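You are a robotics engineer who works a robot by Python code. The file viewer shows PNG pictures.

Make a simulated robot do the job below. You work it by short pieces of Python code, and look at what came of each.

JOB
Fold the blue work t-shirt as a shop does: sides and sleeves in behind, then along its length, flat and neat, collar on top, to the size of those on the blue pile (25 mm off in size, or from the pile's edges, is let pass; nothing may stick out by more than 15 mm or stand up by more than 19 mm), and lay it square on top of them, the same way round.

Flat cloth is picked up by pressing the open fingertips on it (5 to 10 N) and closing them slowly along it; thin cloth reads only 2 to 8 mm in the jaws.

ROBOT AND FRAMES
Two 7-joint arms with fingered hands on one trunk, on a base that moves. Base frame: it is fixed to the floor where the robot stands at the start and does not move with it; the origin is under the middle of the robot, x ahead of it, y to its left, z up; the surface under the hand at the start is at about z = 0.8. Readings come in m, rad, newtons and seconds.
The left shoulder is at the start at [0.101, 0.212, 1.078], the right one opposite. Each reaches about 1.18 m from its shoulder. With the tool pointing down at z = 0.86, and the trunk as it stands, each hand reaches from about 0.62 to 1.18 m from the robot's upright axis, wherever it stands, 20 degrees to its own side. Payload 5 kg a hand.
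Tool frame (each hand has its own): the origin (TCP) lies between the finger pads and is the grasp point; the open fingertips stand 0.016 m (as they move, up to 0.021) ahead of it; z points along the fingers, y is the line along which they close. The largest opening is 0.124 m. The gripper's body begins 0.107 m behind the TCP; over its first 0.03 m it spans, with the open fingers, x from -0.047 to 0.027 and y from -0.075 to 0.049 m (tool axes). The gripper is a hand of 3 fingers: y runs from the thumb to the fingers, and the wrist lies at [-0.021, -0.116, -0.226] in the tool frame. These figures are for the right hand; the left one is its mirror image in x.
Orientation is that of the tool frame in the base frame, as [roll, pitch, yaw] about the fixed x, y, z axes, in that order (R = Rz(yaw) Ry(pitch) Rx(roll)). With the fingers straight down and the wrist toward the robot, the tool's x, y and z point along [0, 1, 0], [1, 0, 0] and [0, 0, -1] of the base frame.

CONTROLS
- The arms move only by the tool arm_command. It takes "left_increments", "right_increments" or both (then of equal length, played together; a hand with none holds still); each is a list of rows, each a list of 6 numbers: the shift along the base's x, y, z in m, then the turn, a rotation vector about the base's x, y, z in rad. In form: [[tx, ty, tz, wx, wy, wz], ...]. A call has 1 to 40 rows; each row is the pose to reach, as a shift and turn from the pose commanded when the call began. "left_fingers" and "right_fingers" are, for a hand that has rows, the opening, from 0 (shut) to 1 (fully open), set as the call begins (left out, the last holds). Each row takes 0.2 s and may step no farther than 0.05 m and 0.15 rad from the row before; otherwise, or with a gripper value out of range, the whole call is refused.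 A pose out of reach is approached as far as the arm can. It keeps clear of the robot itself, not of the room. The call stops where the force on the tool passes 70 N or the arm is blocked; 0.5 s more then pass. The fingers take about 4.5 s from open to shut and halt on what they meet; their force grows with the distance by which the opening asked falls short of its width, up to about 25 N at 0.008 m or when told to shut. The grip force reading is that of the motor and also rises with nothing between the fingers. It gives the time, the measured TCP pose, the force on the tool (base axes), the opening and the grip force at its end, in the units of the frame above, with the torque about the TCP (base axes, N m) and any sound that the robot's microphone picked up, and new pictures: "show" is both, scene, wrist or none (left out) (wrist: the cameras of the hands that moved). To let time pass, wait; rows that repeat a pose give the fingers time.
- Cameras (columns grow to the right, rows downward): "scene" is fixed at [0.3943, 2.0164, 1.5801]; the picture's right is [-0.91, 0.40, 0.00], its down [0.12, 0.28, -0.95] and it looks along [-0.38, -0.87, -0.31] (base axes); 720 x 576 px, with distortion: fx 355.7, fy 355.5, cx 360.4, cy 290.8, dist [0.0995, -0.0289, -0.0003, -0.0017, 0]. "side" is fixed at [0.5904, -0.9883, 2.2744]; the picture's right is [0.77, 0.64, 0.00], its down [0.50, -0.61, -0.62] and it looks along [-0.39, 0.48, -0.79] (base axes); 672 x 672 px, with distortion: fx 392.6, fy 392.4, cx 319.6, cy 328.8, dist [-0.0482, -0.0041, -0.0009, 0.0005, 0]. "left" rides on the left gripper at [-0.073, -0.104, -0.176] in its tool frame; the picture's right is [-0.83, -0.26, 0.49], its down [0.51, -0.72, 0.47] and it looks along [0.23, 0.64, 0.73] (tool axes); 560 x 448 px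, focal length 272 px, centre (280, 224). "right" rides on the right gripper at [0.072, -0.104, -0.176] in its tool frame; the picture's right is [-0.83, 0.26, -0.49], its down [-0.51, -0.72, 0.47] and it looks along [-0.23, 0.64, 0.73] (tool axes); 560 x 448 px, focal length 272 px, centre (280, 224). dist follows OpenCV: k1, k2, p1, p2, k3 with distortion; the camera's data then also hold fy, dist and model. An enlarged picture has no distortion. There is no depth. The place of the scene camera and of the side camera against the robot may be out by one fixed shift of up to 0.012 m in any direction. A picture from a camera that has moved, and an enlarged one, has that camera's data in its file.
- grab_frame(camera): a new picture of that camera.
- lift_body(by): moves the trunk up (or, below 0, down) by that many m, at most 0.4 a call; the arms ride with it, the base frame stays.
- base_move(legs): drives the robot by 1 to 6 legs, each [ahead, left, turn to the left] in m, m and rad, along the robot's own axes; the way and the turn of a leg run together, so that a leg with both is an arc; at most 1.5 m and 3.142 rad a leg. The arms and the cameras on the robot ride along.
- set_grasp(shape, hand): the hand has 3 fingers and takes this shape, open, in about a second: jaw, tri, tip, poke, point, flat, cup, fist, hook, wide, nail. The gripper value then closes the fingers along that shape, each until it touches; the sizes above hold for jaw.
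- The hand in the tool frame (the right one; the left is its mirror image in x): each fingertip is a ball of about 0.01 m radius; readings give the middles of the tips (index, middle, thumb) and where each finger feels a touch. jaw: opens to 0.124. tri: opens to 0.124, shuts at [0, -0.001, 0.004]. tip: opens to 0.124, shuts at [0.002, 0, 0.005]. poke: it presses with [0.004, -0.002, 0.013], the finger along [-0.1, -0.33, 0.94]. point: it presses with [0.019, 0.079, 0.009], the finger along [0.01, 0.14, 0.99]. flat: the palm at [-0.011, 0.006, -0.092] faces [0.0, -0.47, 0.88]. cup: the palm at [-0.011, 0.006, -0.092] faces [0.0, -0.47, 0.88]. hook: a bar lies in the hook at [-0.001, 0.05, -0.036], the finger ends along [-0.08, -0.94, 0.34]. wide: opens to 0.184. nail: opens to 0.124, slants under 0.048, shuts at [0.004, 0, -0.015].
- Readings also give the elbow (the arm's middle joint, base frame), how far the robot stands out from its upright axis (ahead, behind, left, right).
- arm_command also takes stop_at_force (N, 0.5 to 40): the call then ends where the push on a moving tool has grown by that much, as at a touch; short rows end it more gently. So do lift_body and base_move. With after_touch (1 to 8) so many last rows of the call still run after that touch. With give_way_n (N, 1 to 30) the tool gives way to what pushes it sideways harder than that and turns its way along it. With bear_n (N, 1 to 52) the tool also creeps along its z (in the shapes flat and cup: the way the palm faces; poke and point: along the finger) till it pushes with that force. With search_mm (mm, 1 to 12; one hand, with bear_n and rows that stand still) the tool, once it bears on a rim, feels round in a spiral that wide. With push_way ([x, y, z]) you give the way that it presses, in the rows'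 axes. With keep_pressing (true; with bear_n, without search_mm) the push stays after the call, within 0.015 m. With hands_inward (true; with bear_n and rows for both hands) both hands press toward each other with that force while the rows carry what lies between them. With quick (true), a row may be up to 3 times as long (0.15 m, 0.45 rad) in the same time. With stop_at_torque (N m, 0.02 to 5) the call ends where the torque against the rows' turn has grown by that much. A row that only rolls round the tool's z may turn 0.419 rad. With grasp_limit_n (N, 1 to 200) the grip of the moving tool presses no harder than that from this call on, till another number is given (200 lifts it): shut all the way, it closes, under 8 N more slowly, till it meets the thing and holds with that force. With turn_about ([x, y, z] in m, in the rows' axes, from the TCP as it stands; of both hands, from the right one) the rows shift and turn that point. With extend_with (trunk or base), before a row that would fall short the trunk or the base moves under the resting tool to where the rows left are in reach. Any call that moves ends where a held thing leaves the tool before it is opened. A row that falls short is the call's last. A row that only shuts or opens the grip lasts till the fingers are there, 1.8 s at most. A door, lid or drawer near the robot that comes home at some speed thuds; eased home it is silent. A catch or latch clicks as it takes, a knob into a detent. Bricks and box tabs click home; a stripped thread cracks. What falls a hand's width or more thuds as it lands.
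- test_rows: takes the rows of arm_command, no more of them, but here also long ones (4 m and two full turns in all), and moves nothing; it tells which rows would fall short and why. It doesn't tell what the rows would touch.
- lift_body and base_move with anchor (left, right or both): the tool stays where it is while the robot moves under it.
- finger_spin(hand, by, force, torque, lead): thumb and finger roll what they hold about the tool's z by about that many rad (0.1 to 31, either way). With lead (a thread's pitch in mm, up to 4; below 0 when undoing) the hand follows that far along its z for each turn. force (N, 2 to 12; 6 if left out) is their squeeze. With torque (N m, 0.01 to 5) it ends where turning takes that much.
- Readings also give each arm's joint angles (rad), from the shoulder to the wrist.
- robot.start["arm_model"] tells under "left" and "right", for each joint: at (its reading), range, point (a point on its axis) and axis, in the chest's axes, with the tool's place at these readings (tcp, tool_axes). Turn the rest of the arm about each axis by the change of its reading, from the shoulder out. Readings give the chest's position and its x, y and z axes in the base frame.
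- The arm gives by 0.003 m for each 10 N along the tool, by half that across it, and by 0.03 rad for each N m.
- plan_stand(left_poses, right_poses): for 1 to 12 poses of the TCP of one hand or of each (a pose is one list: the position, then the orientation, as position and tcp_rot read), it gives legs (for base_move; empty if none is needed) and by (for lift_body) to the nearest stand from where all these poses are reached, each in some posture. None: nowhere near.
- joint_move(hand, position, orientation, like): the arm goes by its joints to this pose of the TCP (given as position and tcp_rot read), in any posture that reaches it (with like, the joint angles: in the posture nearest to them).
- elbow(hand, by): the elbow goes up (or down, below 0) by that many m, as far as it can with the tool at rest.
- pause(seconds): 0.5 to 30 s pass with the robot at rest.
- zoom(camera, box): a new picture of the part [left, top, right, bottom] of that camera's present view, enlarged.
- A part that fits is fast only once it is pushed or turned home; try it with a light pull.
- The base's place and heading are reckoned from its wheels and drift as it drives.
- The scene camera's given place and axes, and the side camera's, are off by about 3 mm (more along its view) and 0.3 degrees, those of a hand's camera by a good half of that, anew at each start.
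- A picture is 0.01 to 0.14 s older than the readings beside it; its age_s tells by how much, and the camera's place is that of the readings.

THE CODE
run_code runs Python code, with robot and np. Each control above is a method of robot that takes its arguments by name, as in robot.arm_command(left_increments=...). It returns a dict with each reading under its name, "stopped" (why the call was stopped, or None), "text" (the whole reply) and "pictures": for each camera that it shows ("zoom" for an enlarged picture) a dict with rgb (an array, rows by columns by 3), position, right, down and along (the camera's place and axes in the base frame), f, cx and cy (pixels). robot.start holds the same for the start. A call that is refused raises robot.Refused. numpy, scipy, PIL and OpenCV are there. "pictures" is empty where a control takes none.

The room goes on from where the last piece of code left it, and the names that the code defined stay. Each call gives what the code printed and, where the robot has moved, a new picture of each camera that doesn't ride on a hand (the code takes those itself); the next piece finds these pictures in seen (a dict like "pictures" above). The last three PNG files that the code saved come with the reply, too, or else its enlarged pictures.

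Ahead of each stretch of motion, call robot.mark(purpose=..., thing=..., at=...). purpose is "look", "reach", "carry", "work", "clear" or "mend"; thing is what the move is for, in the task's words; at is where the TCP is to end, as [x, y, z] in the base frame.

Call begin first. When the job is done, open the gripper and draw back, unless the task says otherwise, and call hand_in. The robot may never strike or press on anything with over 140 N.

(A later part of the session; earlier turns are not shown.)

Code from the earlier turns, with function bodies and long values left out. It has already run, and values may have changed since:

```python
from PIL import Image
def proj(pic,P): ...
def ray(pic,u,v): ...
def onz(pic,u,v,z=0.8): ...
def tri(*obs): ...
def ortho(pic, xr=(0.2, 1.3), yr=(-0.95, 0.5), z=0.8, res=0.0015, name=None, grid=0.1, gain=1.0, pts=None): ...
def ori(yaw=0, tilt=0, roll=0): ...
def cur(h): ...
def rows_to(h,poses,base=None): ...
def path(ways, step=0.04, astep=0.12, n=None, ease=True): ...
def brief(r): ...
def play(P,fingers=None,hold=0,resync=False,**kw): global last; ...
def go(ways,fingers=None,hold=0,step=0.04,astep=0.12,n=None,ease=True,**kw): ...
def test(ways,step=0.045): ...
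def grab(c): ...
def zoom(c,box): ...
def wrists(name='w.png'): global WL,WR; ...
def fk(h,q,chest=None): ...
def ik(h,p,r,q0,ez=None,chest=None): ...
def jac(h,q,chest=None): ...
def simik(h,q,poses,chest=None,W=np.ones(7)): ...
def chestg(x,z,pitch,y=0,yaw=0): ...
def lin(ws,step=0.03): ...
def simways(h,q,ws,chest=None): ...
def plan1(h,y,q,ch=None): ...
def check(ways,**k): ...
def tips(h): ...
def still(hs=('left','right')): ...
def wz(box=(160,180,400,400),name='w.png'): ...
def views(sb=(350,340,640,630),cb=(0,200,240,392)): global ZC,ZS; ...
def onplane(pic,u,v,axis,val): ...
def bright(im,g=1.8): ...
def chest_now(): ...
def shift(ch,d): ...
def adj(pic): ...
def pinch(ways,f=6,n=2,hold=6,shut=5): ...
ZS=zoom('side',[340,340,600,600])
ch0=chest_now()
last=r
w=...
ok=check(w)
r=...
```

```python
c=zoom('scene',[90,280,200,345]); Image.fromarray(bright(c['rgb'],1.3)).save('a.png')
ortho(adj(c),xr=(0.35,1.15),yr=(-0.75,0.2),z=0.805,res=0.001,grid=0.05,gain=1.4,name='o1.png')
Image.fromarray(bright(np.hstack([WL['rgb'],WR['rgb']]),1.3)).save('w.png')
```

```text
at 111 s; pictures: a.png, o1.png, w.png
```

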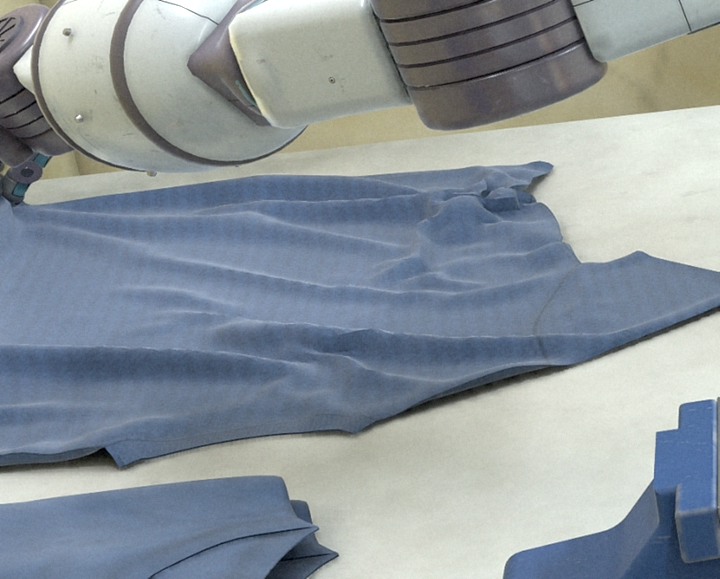

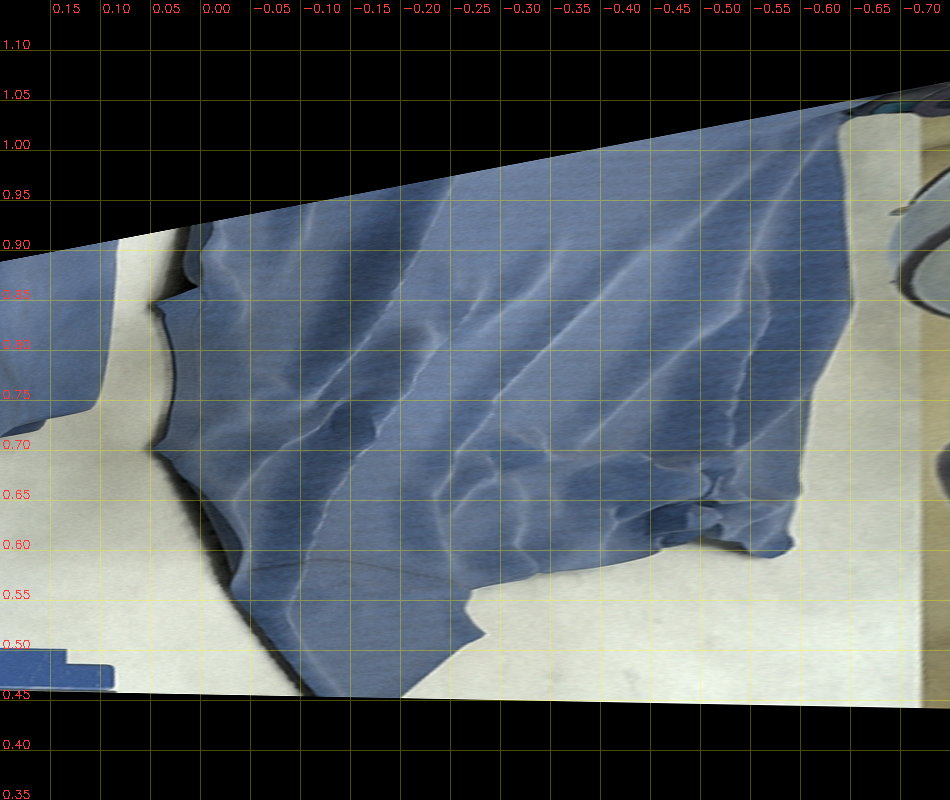

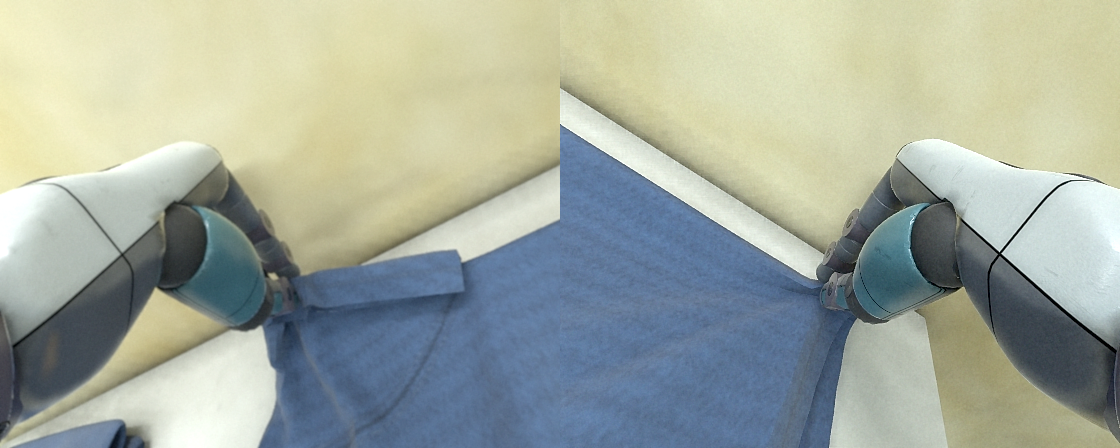

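```python
robot.mark(purpose='mend',thing='blue work t-shirt, smooth it out face down',at=[1.05,-0.125,0.87])
w={'left':[((1.05,-0.125,0.872),ori(0,20))],'right':[((1.043,-0.632,0.828),ori(3,20))]}
ok=check(w)
r=go(w,n=7)
wrists(); views((350,350,630,630),(20,250,230,400))
ortho(adj(ZS),xr=(0.28,1.15),yr=(-0.75,0.2),z=0.805,res=0.001,grid=0.05,gain=1.5,name='a.png')
Image.fromarray(bright(np.hstack([WL['rgb'],WR['rgb']]),1.3)).save('w.png')
```

```text
left elbow end [0.57 0.21 1.13] minz 1.13 y 0.21 0.23 q [ 1.89  0.38 -1.65  1.26  0.46 -0.91  1.35] err 0.0
right elbow end [ 0.48 -0.67  1.22] minz 1.22 y -0.68 -0.67 q [-1.    2.37  0.81  1.04  0.78 -0.05  1.27] err 0.0
t 112.4 stopped None
left [1.0493, -0.1255, 0.8723] [2.794, 0.003, 1.572] F [-0.1, -0.5, 0.0] gap 0.0 grip 24.8
right [1.0428, -0.6317, 0.8284] [2.791, 0.0, 1.621] F [-0.5, 0.8, 0.9] gap 0.0 grip 24.6
at 113 s; pictures: scene, side, b.png, a.png, w.png
```

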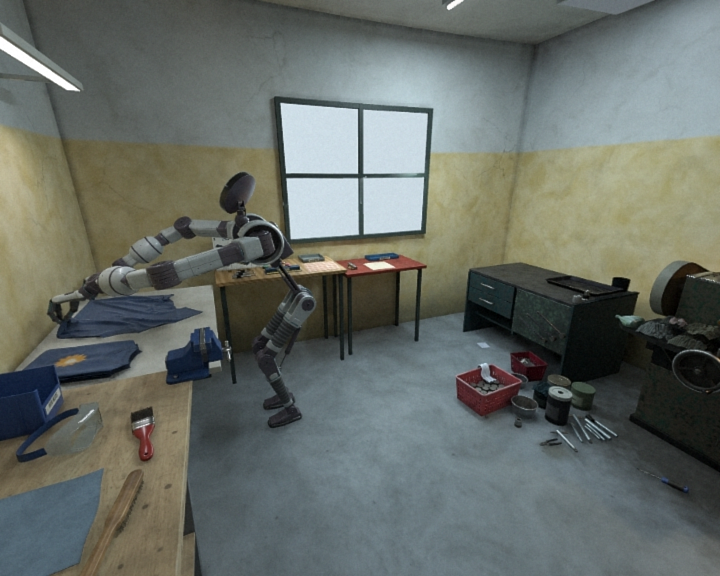

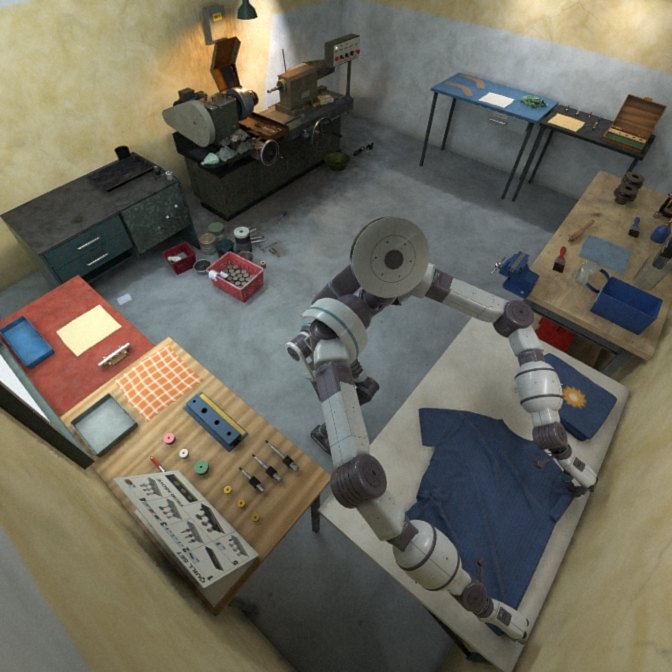

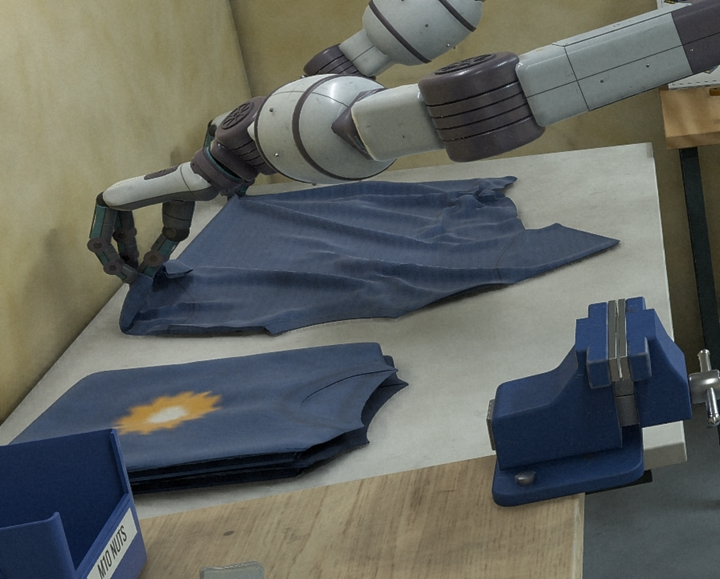

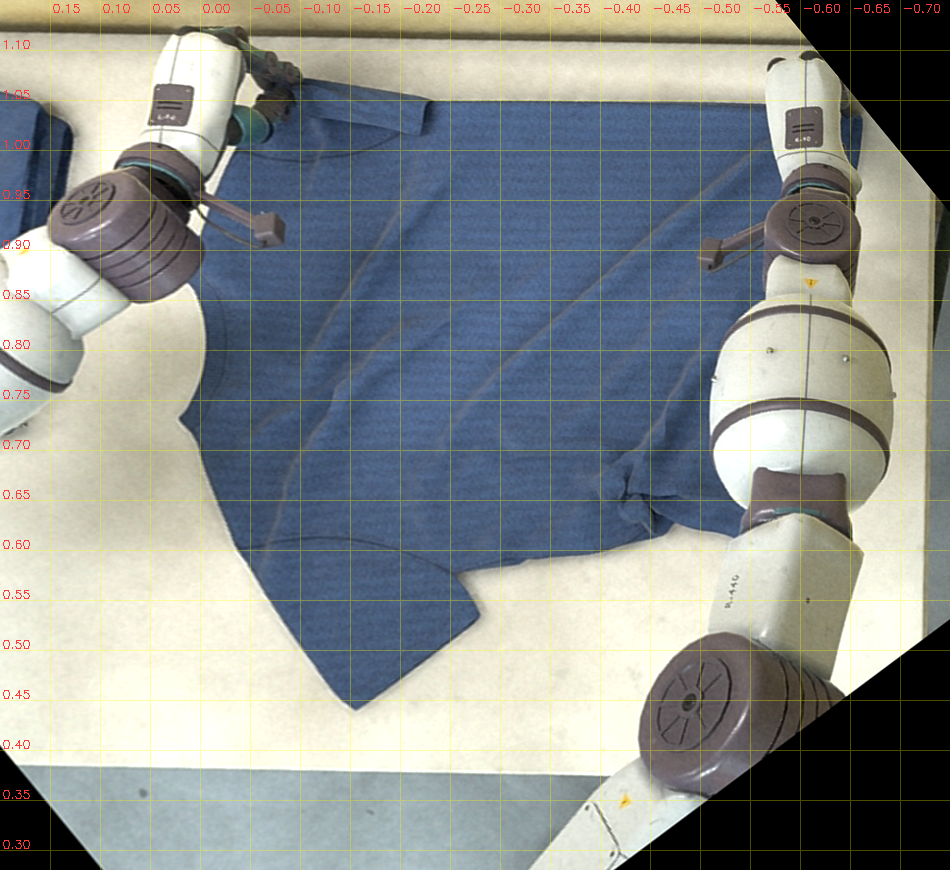

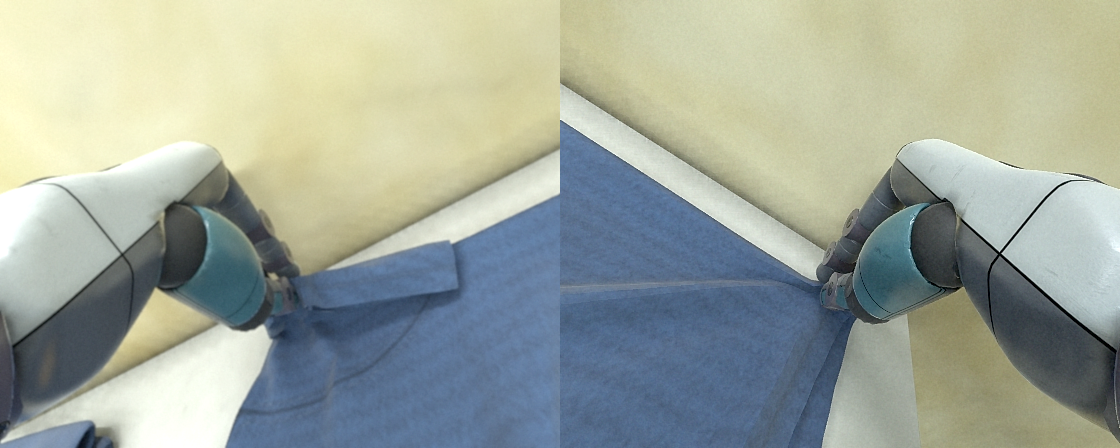

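```python
w={'left':[((1.0,-0.13,0.95),ori(0,15)),((0.932,-0.135,1.0),ori(-2,10)),((0.84,-0.136,0.935),ori(-5,4)),((0.775,-0.136,0.858),ori(-7,0))],
   'right':[((0.99,-0.631,0.872),ori(3,15)),((0.935,-0.63,0.905),ori(3,10)),((0.888,-0.629,0.872),ori(3,4)),((0.85,-0.628,0.838),ori(3,0))]}
ok=check(w);print(ok)
if ok:
    robot.mark(purpose='work',thing='blue work t-shirt, fold the far side and sleeve onto the back',at=[0.75,-0.136,0.83])
    r=go(w,step=0.02); print(r['left_elbow'],r['right_elbow'])
    wrists(); views((350,350,630,630),(50,260,230,390))
    ortho(adj(ZS),xr=(0.35,1.1),yr=(-0.75,0.15),z=0.807,res=0.001,grid=0.05,gain=1.5,name='a.png')
    Image.fromarray(bright(np.hstack([WL['rgb'],WR['rgb']]),1.3)).save('w.png')
```

```text
left elbow end [0.52 0.31 1.15] minz 1.14 y 0.22 0.31 q [ 1.92  0.62 -1.68  1.92  0.75 -1.24  1.36] err 0.0
right elbow end [ 0.45 -0.65  1.4 ] minz 1.23 y -0.68 -0.65 q [-0.48  2.47  0.07  1.55  1.06 -0.01  1.37] err 0.0
True
t 117.8 stopped None
left [0.7752, -0.1362, 0.8581] [-3.14, -0.002, 1.443] F [0.3, -0.4, 0.2] gap 0.0 grip 24.9
right [0.8497, -0.6275, 0.8379] [-3.14, 0.004, 1.625] F [-0.1, 0.5, 0.4] gap 0.0 grip 24.5
[0.525, 0.314, 1.1531] [0.447, -0.6509, 1.3998]
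at 118 s; pictures: scene, side, b.png, a.png, w.png
```

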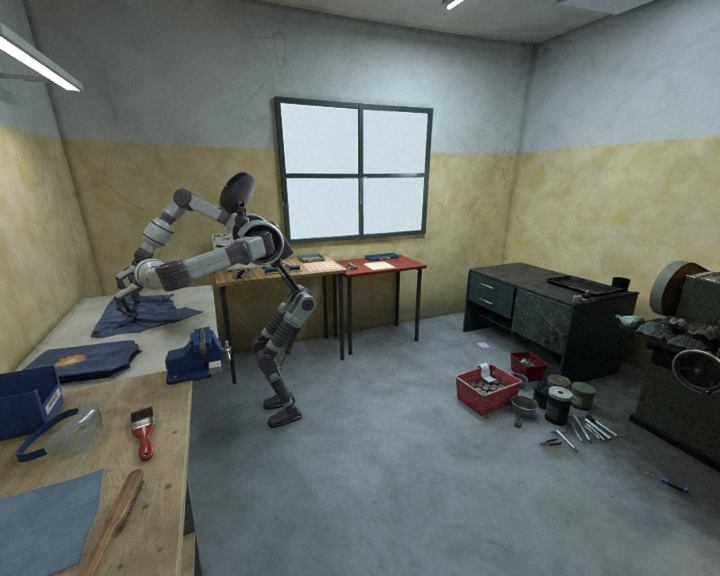

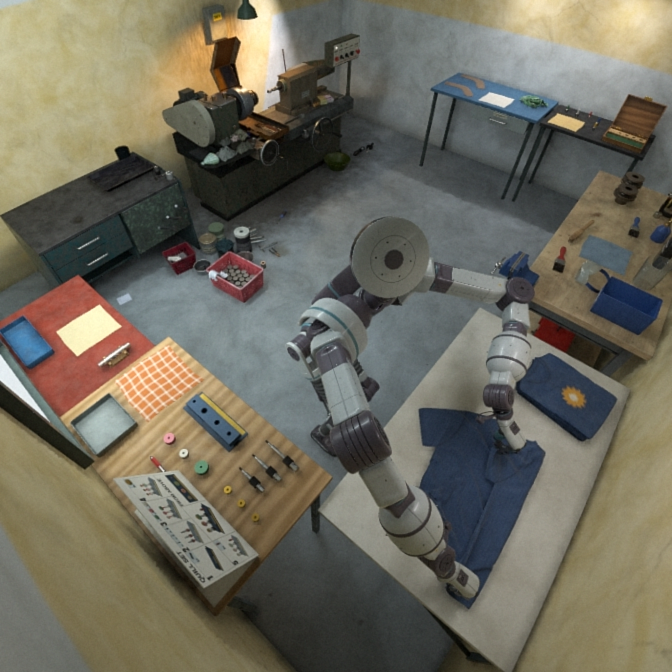

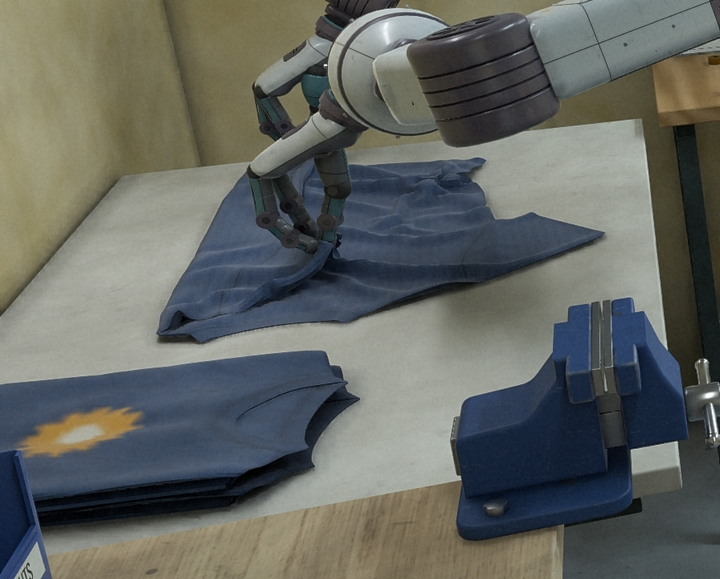

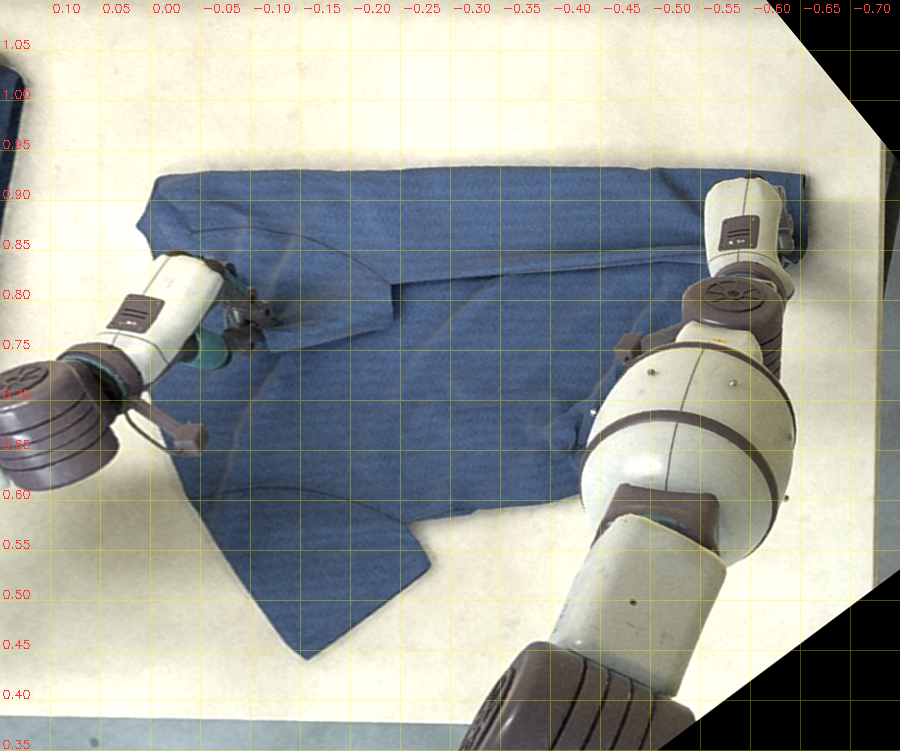

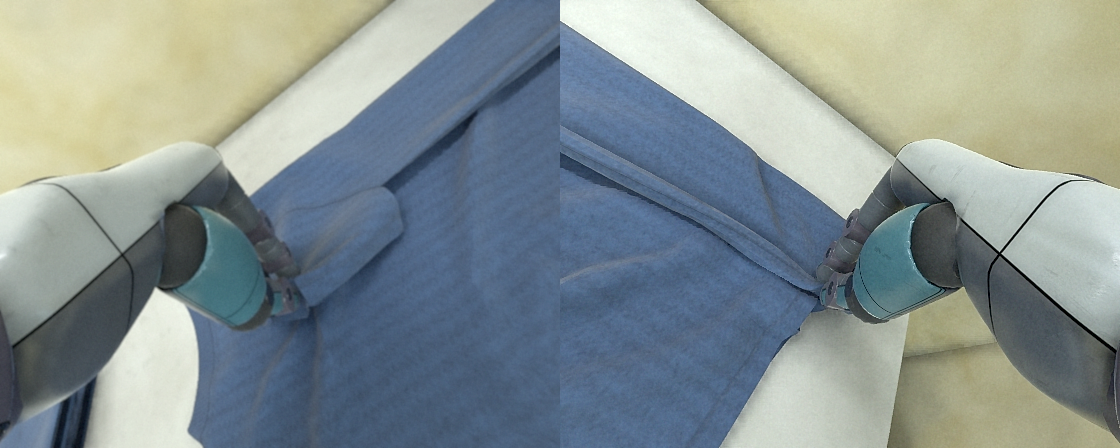

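```python
robot.mark(purpose='work',thing='blue work t-shirt, fold the far side and sleeve onto the back',at=[0.752,-0.137,0.828])
r=go({'left':[((0.753,-0.137,0.829),ori(-7,0))],'right':[((0.837,-0.628,0.825),ori(3,0))]},n=4)
robot.mark(purpose='clear',thing='blue work t-shirt, far sleeve',at=[0.76,-0.13,0.87])
r=play(still(['left']),fingers=0.2,hold=1)
robot.mark(purpose='mend',thing='blue work t-shirt, stretch out the ridges',at=[0.89,-0.035,0.82])
w={'left':[((0.755,-0.135,0.872),ori(-7,0)),((0.85,-0.06,0.875),ori(-3,0)),((0.888,-0.036,0.838),ori(0,0))]}
ok=check(w)
r=go(w,step=0.035)
r=play(still(['left']),hold=7,bear_n=6,resync=True)
wrists(); views((350,350,630,630),(50,260,230,390))
ortho(adj(ZS),xr=(0.35,1.1),yr=(-0.75,0.15),z=0.807,res=0.001,grid=0.05,gain=1.5,name='a.png')
Image.fromarray(bright(np.hstack([WL['rgb'],WR['rgb']]),1.3)).save('w.png')
```

```text
t 119.4 stopped None
left [0.7528, -0.1373, 0.8296] [-3.14, 0.0, 1.443] F [0.5, -0.1, 0.0] gap 0.0 grip 24.7
right [0.8368, -0.6285, 0.8257] [3.142, 0.004, 1.625] F [0.2, 0.7, 1.4] gap 0.0 grip 25.7
t 121.1 stopped None
left [0.7529, -0.1372, 0.8297] [-3.14, 0.0, 1.443] F [0.2, 0.1, -0.1] gap 0.0274 grip 0.1
right [0.8369, -0.6284, 0.8255] [-3.14, 0.002, 1.625] F [0.2, 0.7, 1.4] gap 0.0 grip 25.0
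left elbow end [0.51 0.33 1.15] minz 1.14 y 0.32 0.34 q [ 1.91  0.66 -1.67  1.65  0.81 -1.09  1.22] err 0.0
t 123.6 stopped None
left [0.8878, -0.0359, 0.8384] [-3.138, 0.0, 1.573] F [0.3, 0.1, -0.1] gap 0.0274 grip 0.1
right [0.837, -0.6285, 0.8255] [-3.14, 0.002, 1.625] F [-0.2, 0.4, 1.0] gap 0.0 grip 25.1
t 125.7 stopped None
left [0.8872, -0.0362, 0.8181] [-3.14, 0.0, 1.573] F [0.2, -0.1, 0.2] gap 0.0241 grip 3.7
right [0.8369, -0.6284, 0.8255] [-3.14, 0.002, 1.625] F [-0.2, 0.3, 0.8] gap 0.0 grip 24.9
at 127 s; pictures: scene, side, b.png, a.png, w.png
```

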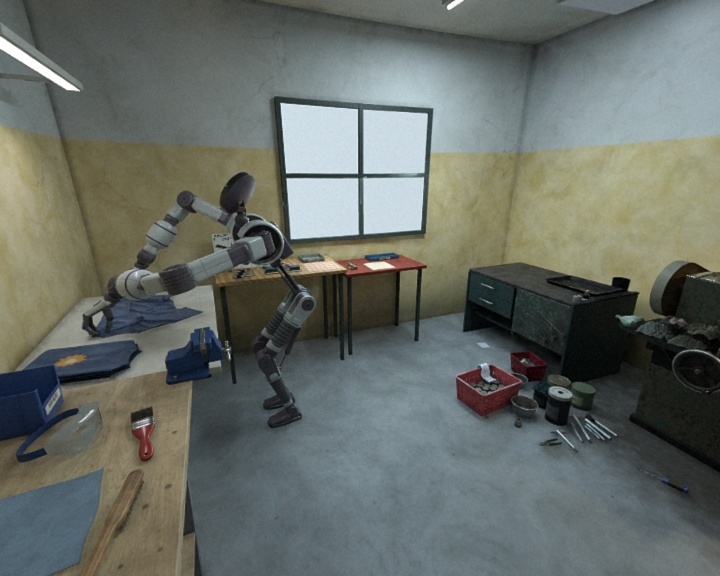

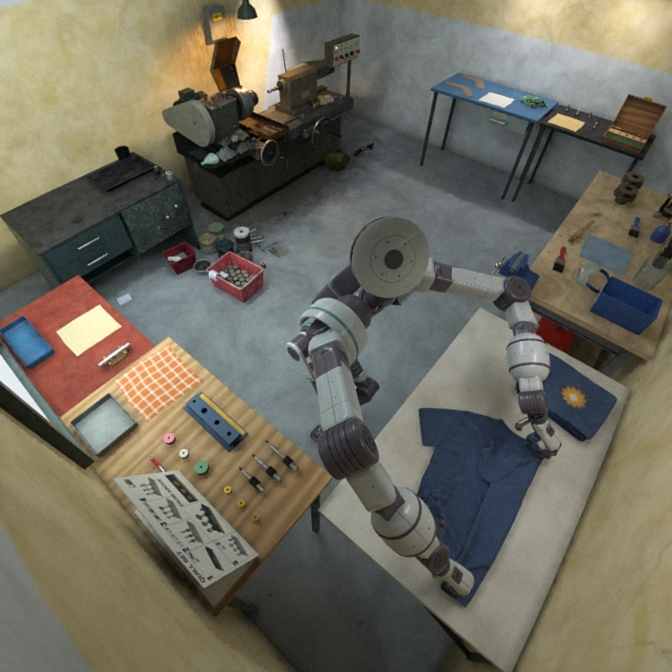

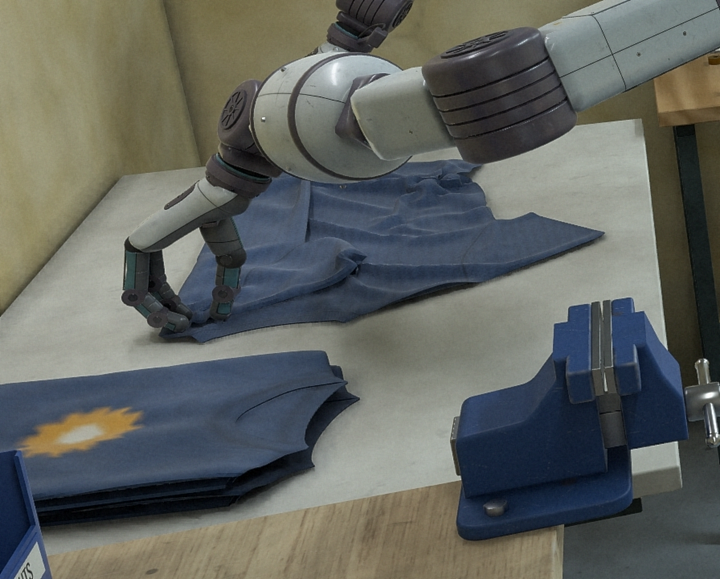

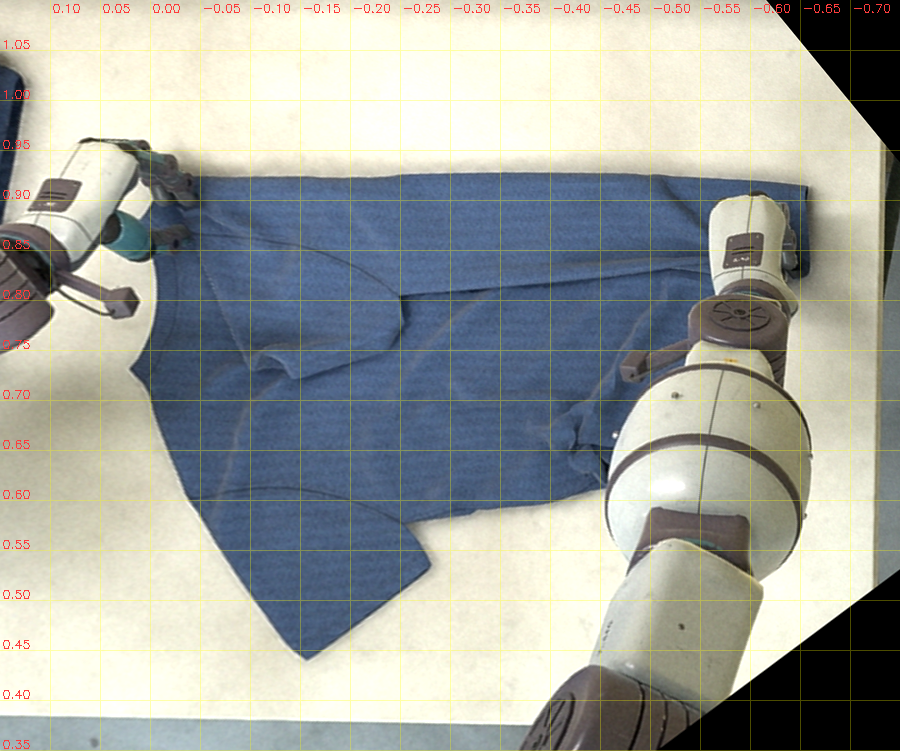

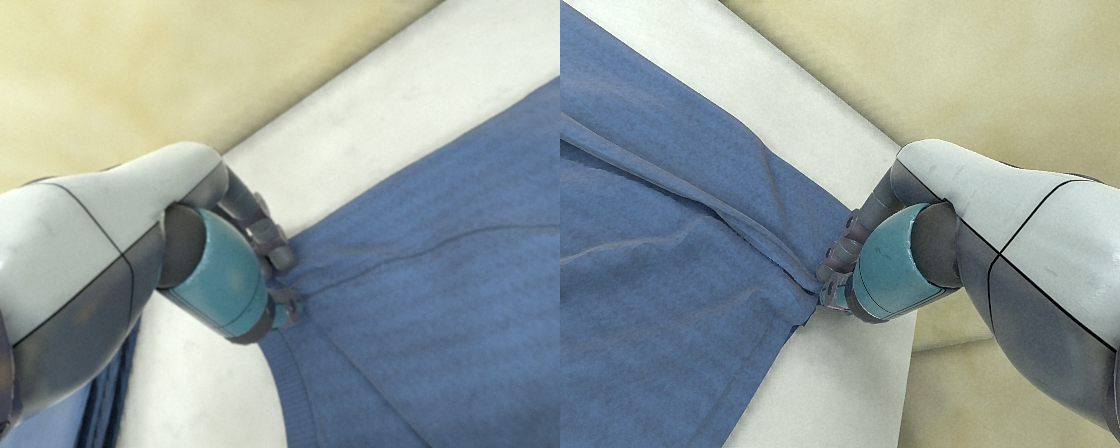

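```python
robot.mark(purpose='mend',thing='blue work t-shirt, stretch out the ridges',at=[0.842,-0.645,0.826])
r=play(still(['left']),hold=3,bear_n=8,keep_pressing=True,resync=True)
r=go({'right':[((0.842,-0.646,0.828),ori(3,0))]},n=5,stop_at_force=5)
r=play(still(['right']),fingers=0.3,hold=2)
w={'right':[((0.835,-0.64,0.875),ori(3,0)),((0.70,-0.575,0.90),ori(15,0)),((0.645,-0.55,0.875),ori(25,0))]}
ok=check(w);print(ok)
if ok:
    robot.mark(purpose='reach',thing='blue work t-shirt, near hem corner',at=[0.635,-0.55,0.82])
    r=go(w,step=0.035); print(r['right_elbow'],r['right_joint angles'])
    wrists(); views((350,350,630,630),(50,260,230,390))
    ortho(adj(ZS),xr=(0.35,1.1),yr=(-0.75,0.15),z=0.807,res=0.001,grid=0.05,gain=1.5,name='a.png')
    ortho(WR,xr=(0.5,0.95),yr=(-0.72,-0.25),z=0.806,res=0.0007,grid=0.05,gain=1.6,pts=tips('right'),name='b.png')
    Image.fromarray(bright(np.hstack([WL['rgb'],WR['rgb']]),1.3)).save('w.png')
```

```text
t 127.9 stopped None
left [0.8883, -0.0363, 0.8161] [3.136, 0.003, 1.572] F [0.6, -0.2, 6.6] gap 0.0169 grip 0.8
right [0.8363, -0.6285, 0.8258] [3.141, 0.002, 1.623] F [-0.2, 0.4, 0.8] gap 0.0 grip 25.1
t 129.7 stopped None
left [0.888, -0.0364, 0.8158] [3.136, 0.005, 1.572] F [1.0, -0.1, 7.8] gap 0.0173 grip 0.9
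right [0.8416, -0.6459, 0.8292] [-3.142, 0.001, 1.625] F [-0.5, 1.0, 0.0] gap 0.0 grip 25.6
t 132.0 stopped None
left [0.888, -0.0363, 0.8158] [3.136, 0.003, 1.572] F [1.0, -0.3, 7.6] gap 0.0173 grip 0.5
right [0.842, -0.6455, 0.8283] [3.142, 0.003, 1.623] F [-0.1, 0.6, 0.2] gap 0.0374 grip 0.2
right elbow end [ 0.29 -0.75  1.43] minz 1.4 y -0.75 -0.64 q [-0.06  2.19 -0.11  2.1   0.8  -0.1   1.08] err 0.0
True
t 134.7 stopped None
left [0.8879, -0.0363, 0.8158] [3.136, 0.003, 1.572] F [1.3, -0.5, 7.8] gap 0.0173 grip 0.6
right [0.6448, -0.5497, 0.8749] [-3.141, 0.0, 2.009] F [-0.4, -0.1, 0.1] gap 0.0374 grip 0.1
[0.2879, -0.7481, 1.4331] [-0.056, 2.187, -0.106, 2.098, 0.801, -0.105, 1.075]
at 135 s; pictures: scene, side, a.png, b.png, w.png
```

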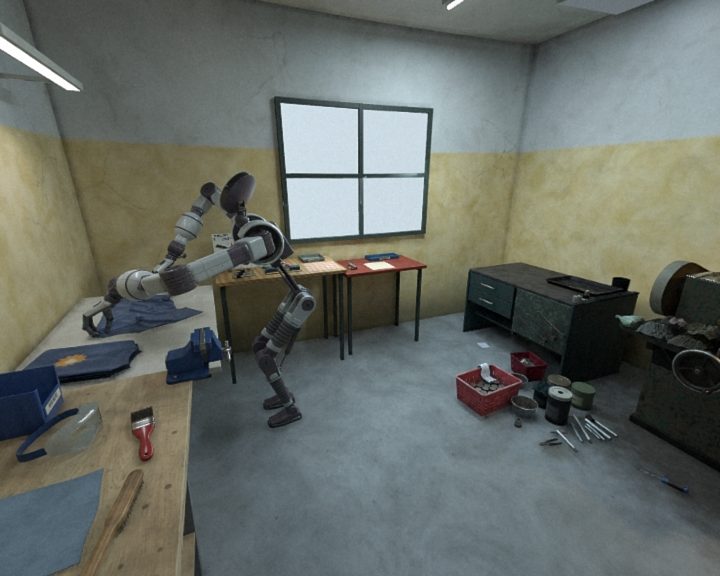

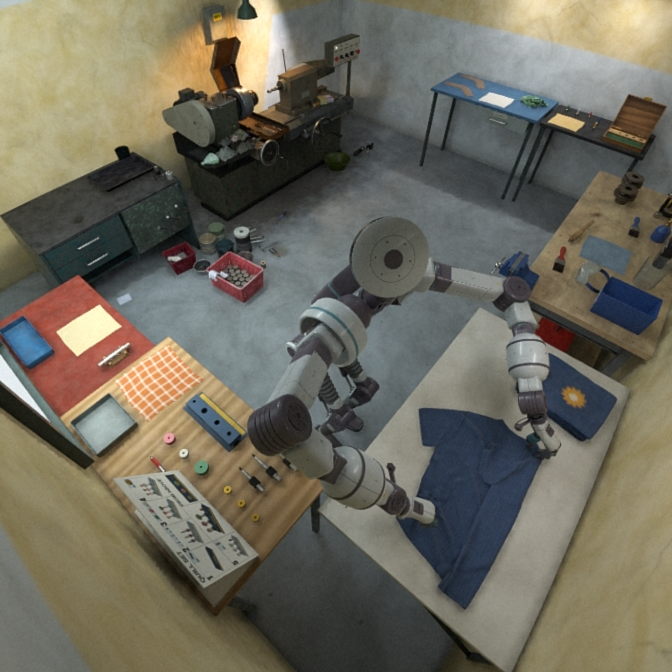

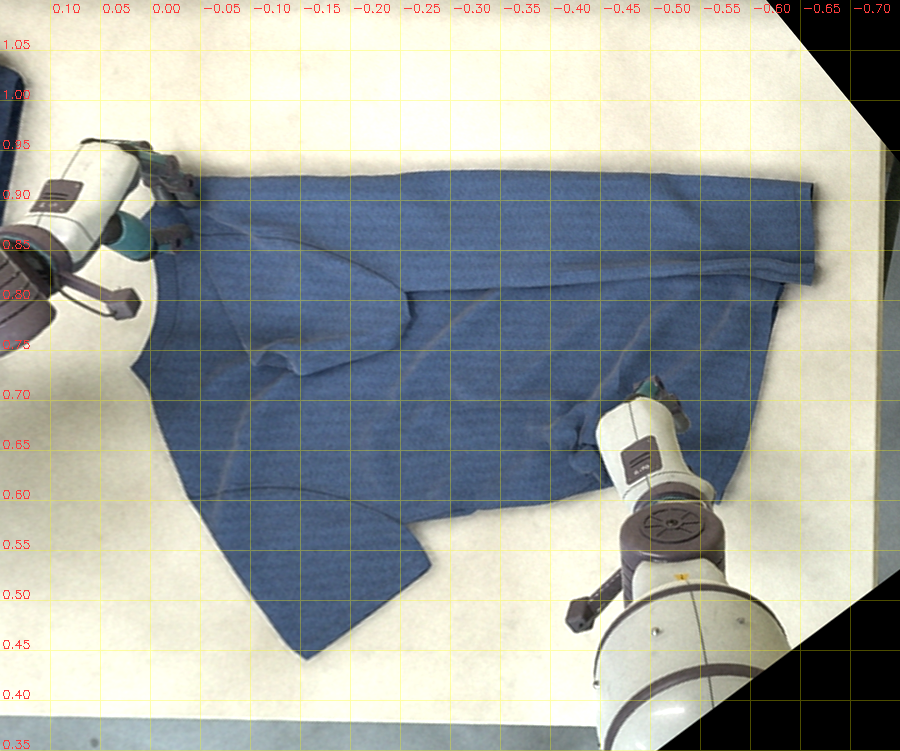

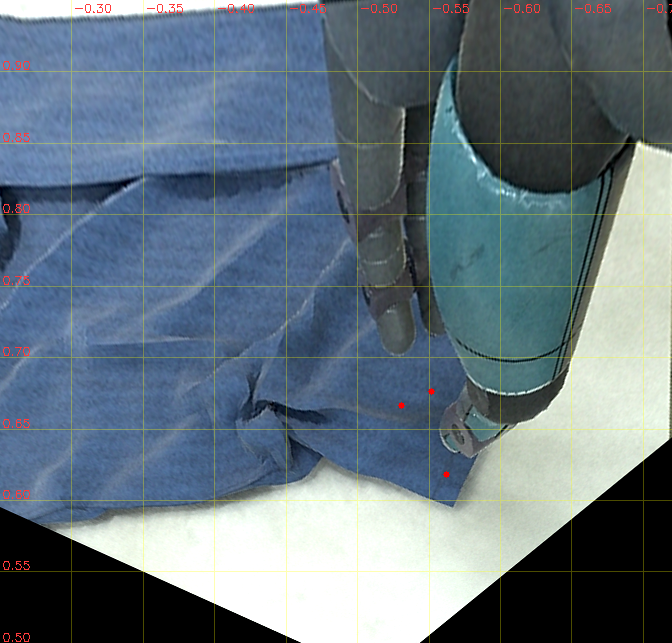

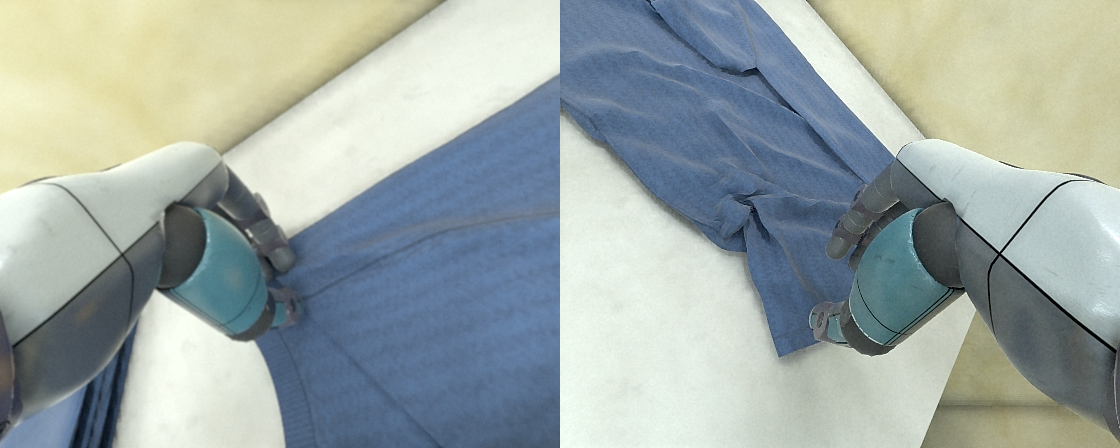

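```python
robot.mark(purpose='reach',thing='blue work t-shirt, near hem corner',at=[0.627,-0.547,0.816])
r=go({'right':[((0.627,-0.546,0.832),ori(20))]},step=0.03,ease=False)
r=pinch({'right':[((0.627,-0.546,0.828),ori(20))]},f=6,n=1,hold=6)
robot.mark(purpose='mend',thing='blue work t-shirt, pull the bunch out of the near side',at=[0.572,-0.645,0.83])
w={'right':[((0.615,-0.57,0.838),ori(15)),((0.575,-0.64,0.835),ori(3))]}
print(check(w))
r=go(w,step=0.02,stop_at_force=5)
wrists(); views((350,350,630,630),(50,260,230,390))
ortho(adj(ZS),xr=(0.35,1.1),yr=(-0.75,0.15),z=0.807,res=0.001,grid=0.05,gain=1.5,name='a.png')
Image.fromarray(bright(np.hstack([WL['rgb'],WR['rgb']]),1.3)).save('w.png')
```

```text
t 135.6 stopped None
left [0.888, -0.0362, 0.8158] [3.136, 0.003, 1.572] F [1.0, -0.8, 7.5] gap 0.0173 grip 0.2
right [0.6266, -0.5456, 0.8321] [-3.138, 0.002, 1.922] F [-0.6, 0.0, 0.4] gap 0.0374 grip 0.0
t 137.3 stopped None
left [0.8879, -0.0363, 0.8159] [3.136, 0.003, 1.572] F [1.4, -0.5, 7.0] gap 0.0173 grip 0.8
right [0.6269, -0.5461, 0.8152] [-3.14, 0.0, 1.922] F [-0.4, 0.3, 4.9] gap 0.0378 grip 0.1
t 140.8 stopped None
left [0.888, -0.0364, 0.8158] [3.136, 0.003, 1.572] F [1.2, 0.2, 7.3] gap 0.0173 grip 0.5
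right [0.6268, -0.545, 0.8155] [-3.14, 0.0, 1.923] F [-0.6, 0.2, 6.0] gap 0.0 grip 25.1
right [[0.0035, 0.0068, 0.0049], [-0.0146, 0.0056, 0.0047], [-0.0009, -0.0113, 0.0046]]
right elbow end [ 0.16 -0.81  1.36] minz 1.35 y -0.81 -0.79 q [ 0.35  1.91 -0.5   2.17  0.62 -0.39  1.25] err 0.0
True
t 145.9 stopped None
left [0.8882, -0.0366, 0.8157] [3.136, 0.003, 1.572] F [0.6, 0.3, 7.9] gap 0.0169 grip 0.2
right [0.5751, -0.641, 0.8329] [3.136, 0.0, 1.625] F [0.3, 0.7, 0.1] gap 0.0 grip 24.8
at 146 s; pictures: scene, side, b.png, a.png, w.png
```

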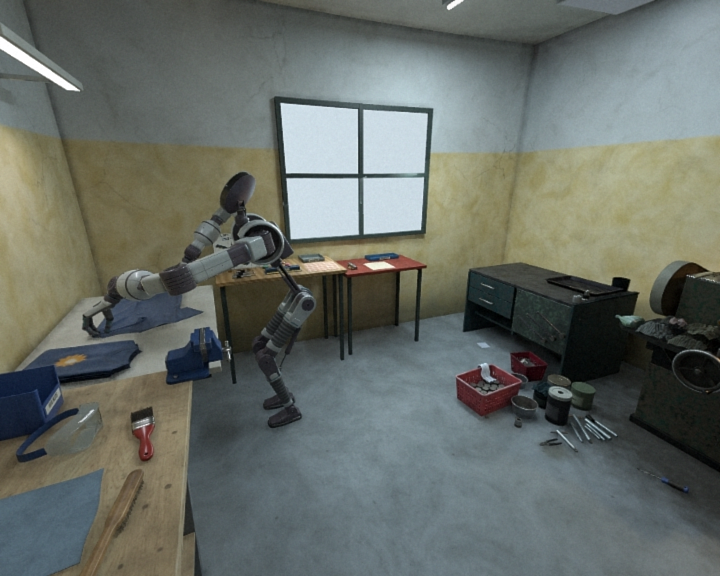

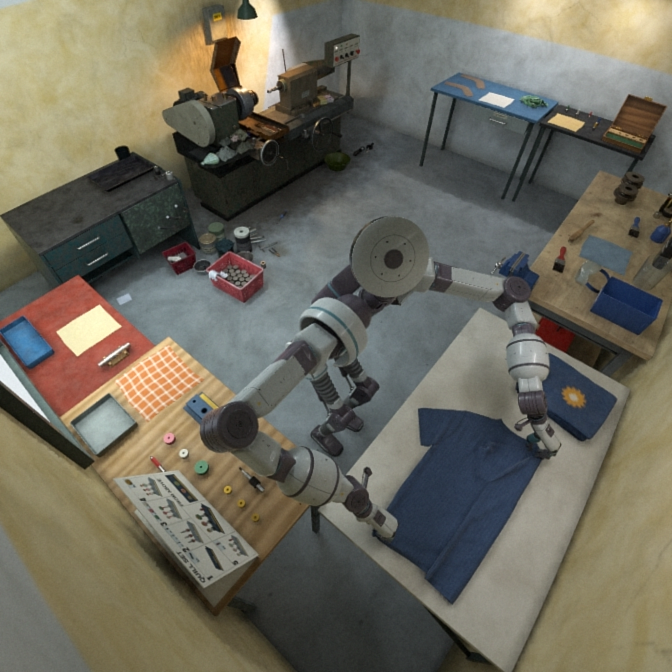

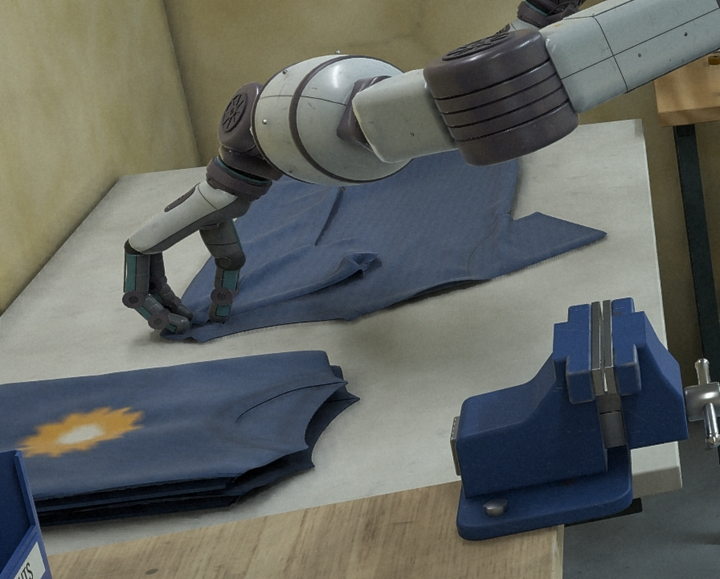

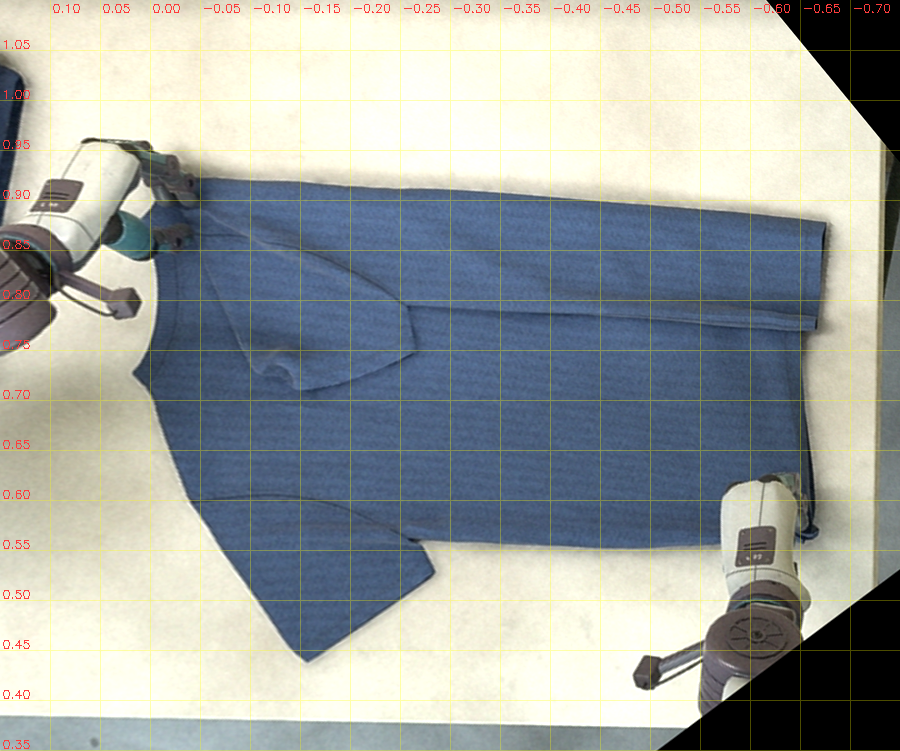

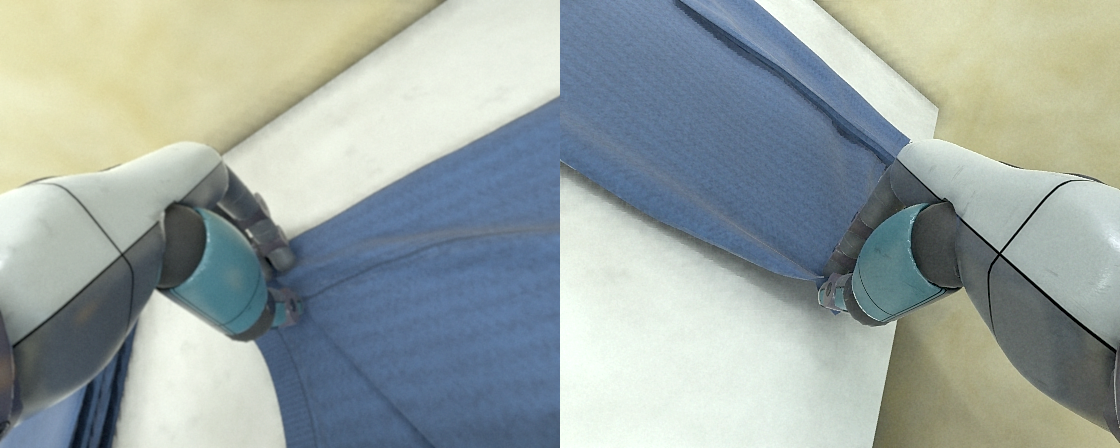

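```python
a=zoom('right',[0,100,330,364]); b=zoom('right',[180,60,400,236])
Image.fromarray(bright(np.hstack([a['rgb'],b['rgb']]),1.5)).save('a.png')
s=zoom('side',[450,415,562,527]); s2=zoom('side',[365,495,477,607])
Image.fromarray(bright(np.hstack([s['rgb'],s2['rgb']]),1.6)).save('b.png')
c=zoom('scene',[90,290,180,350]); Image.fromarray(bright(c['rgb'],1.4)).save('c.png')
```

```text
at 146 s; pictures: a.png, b.png, c.png
```

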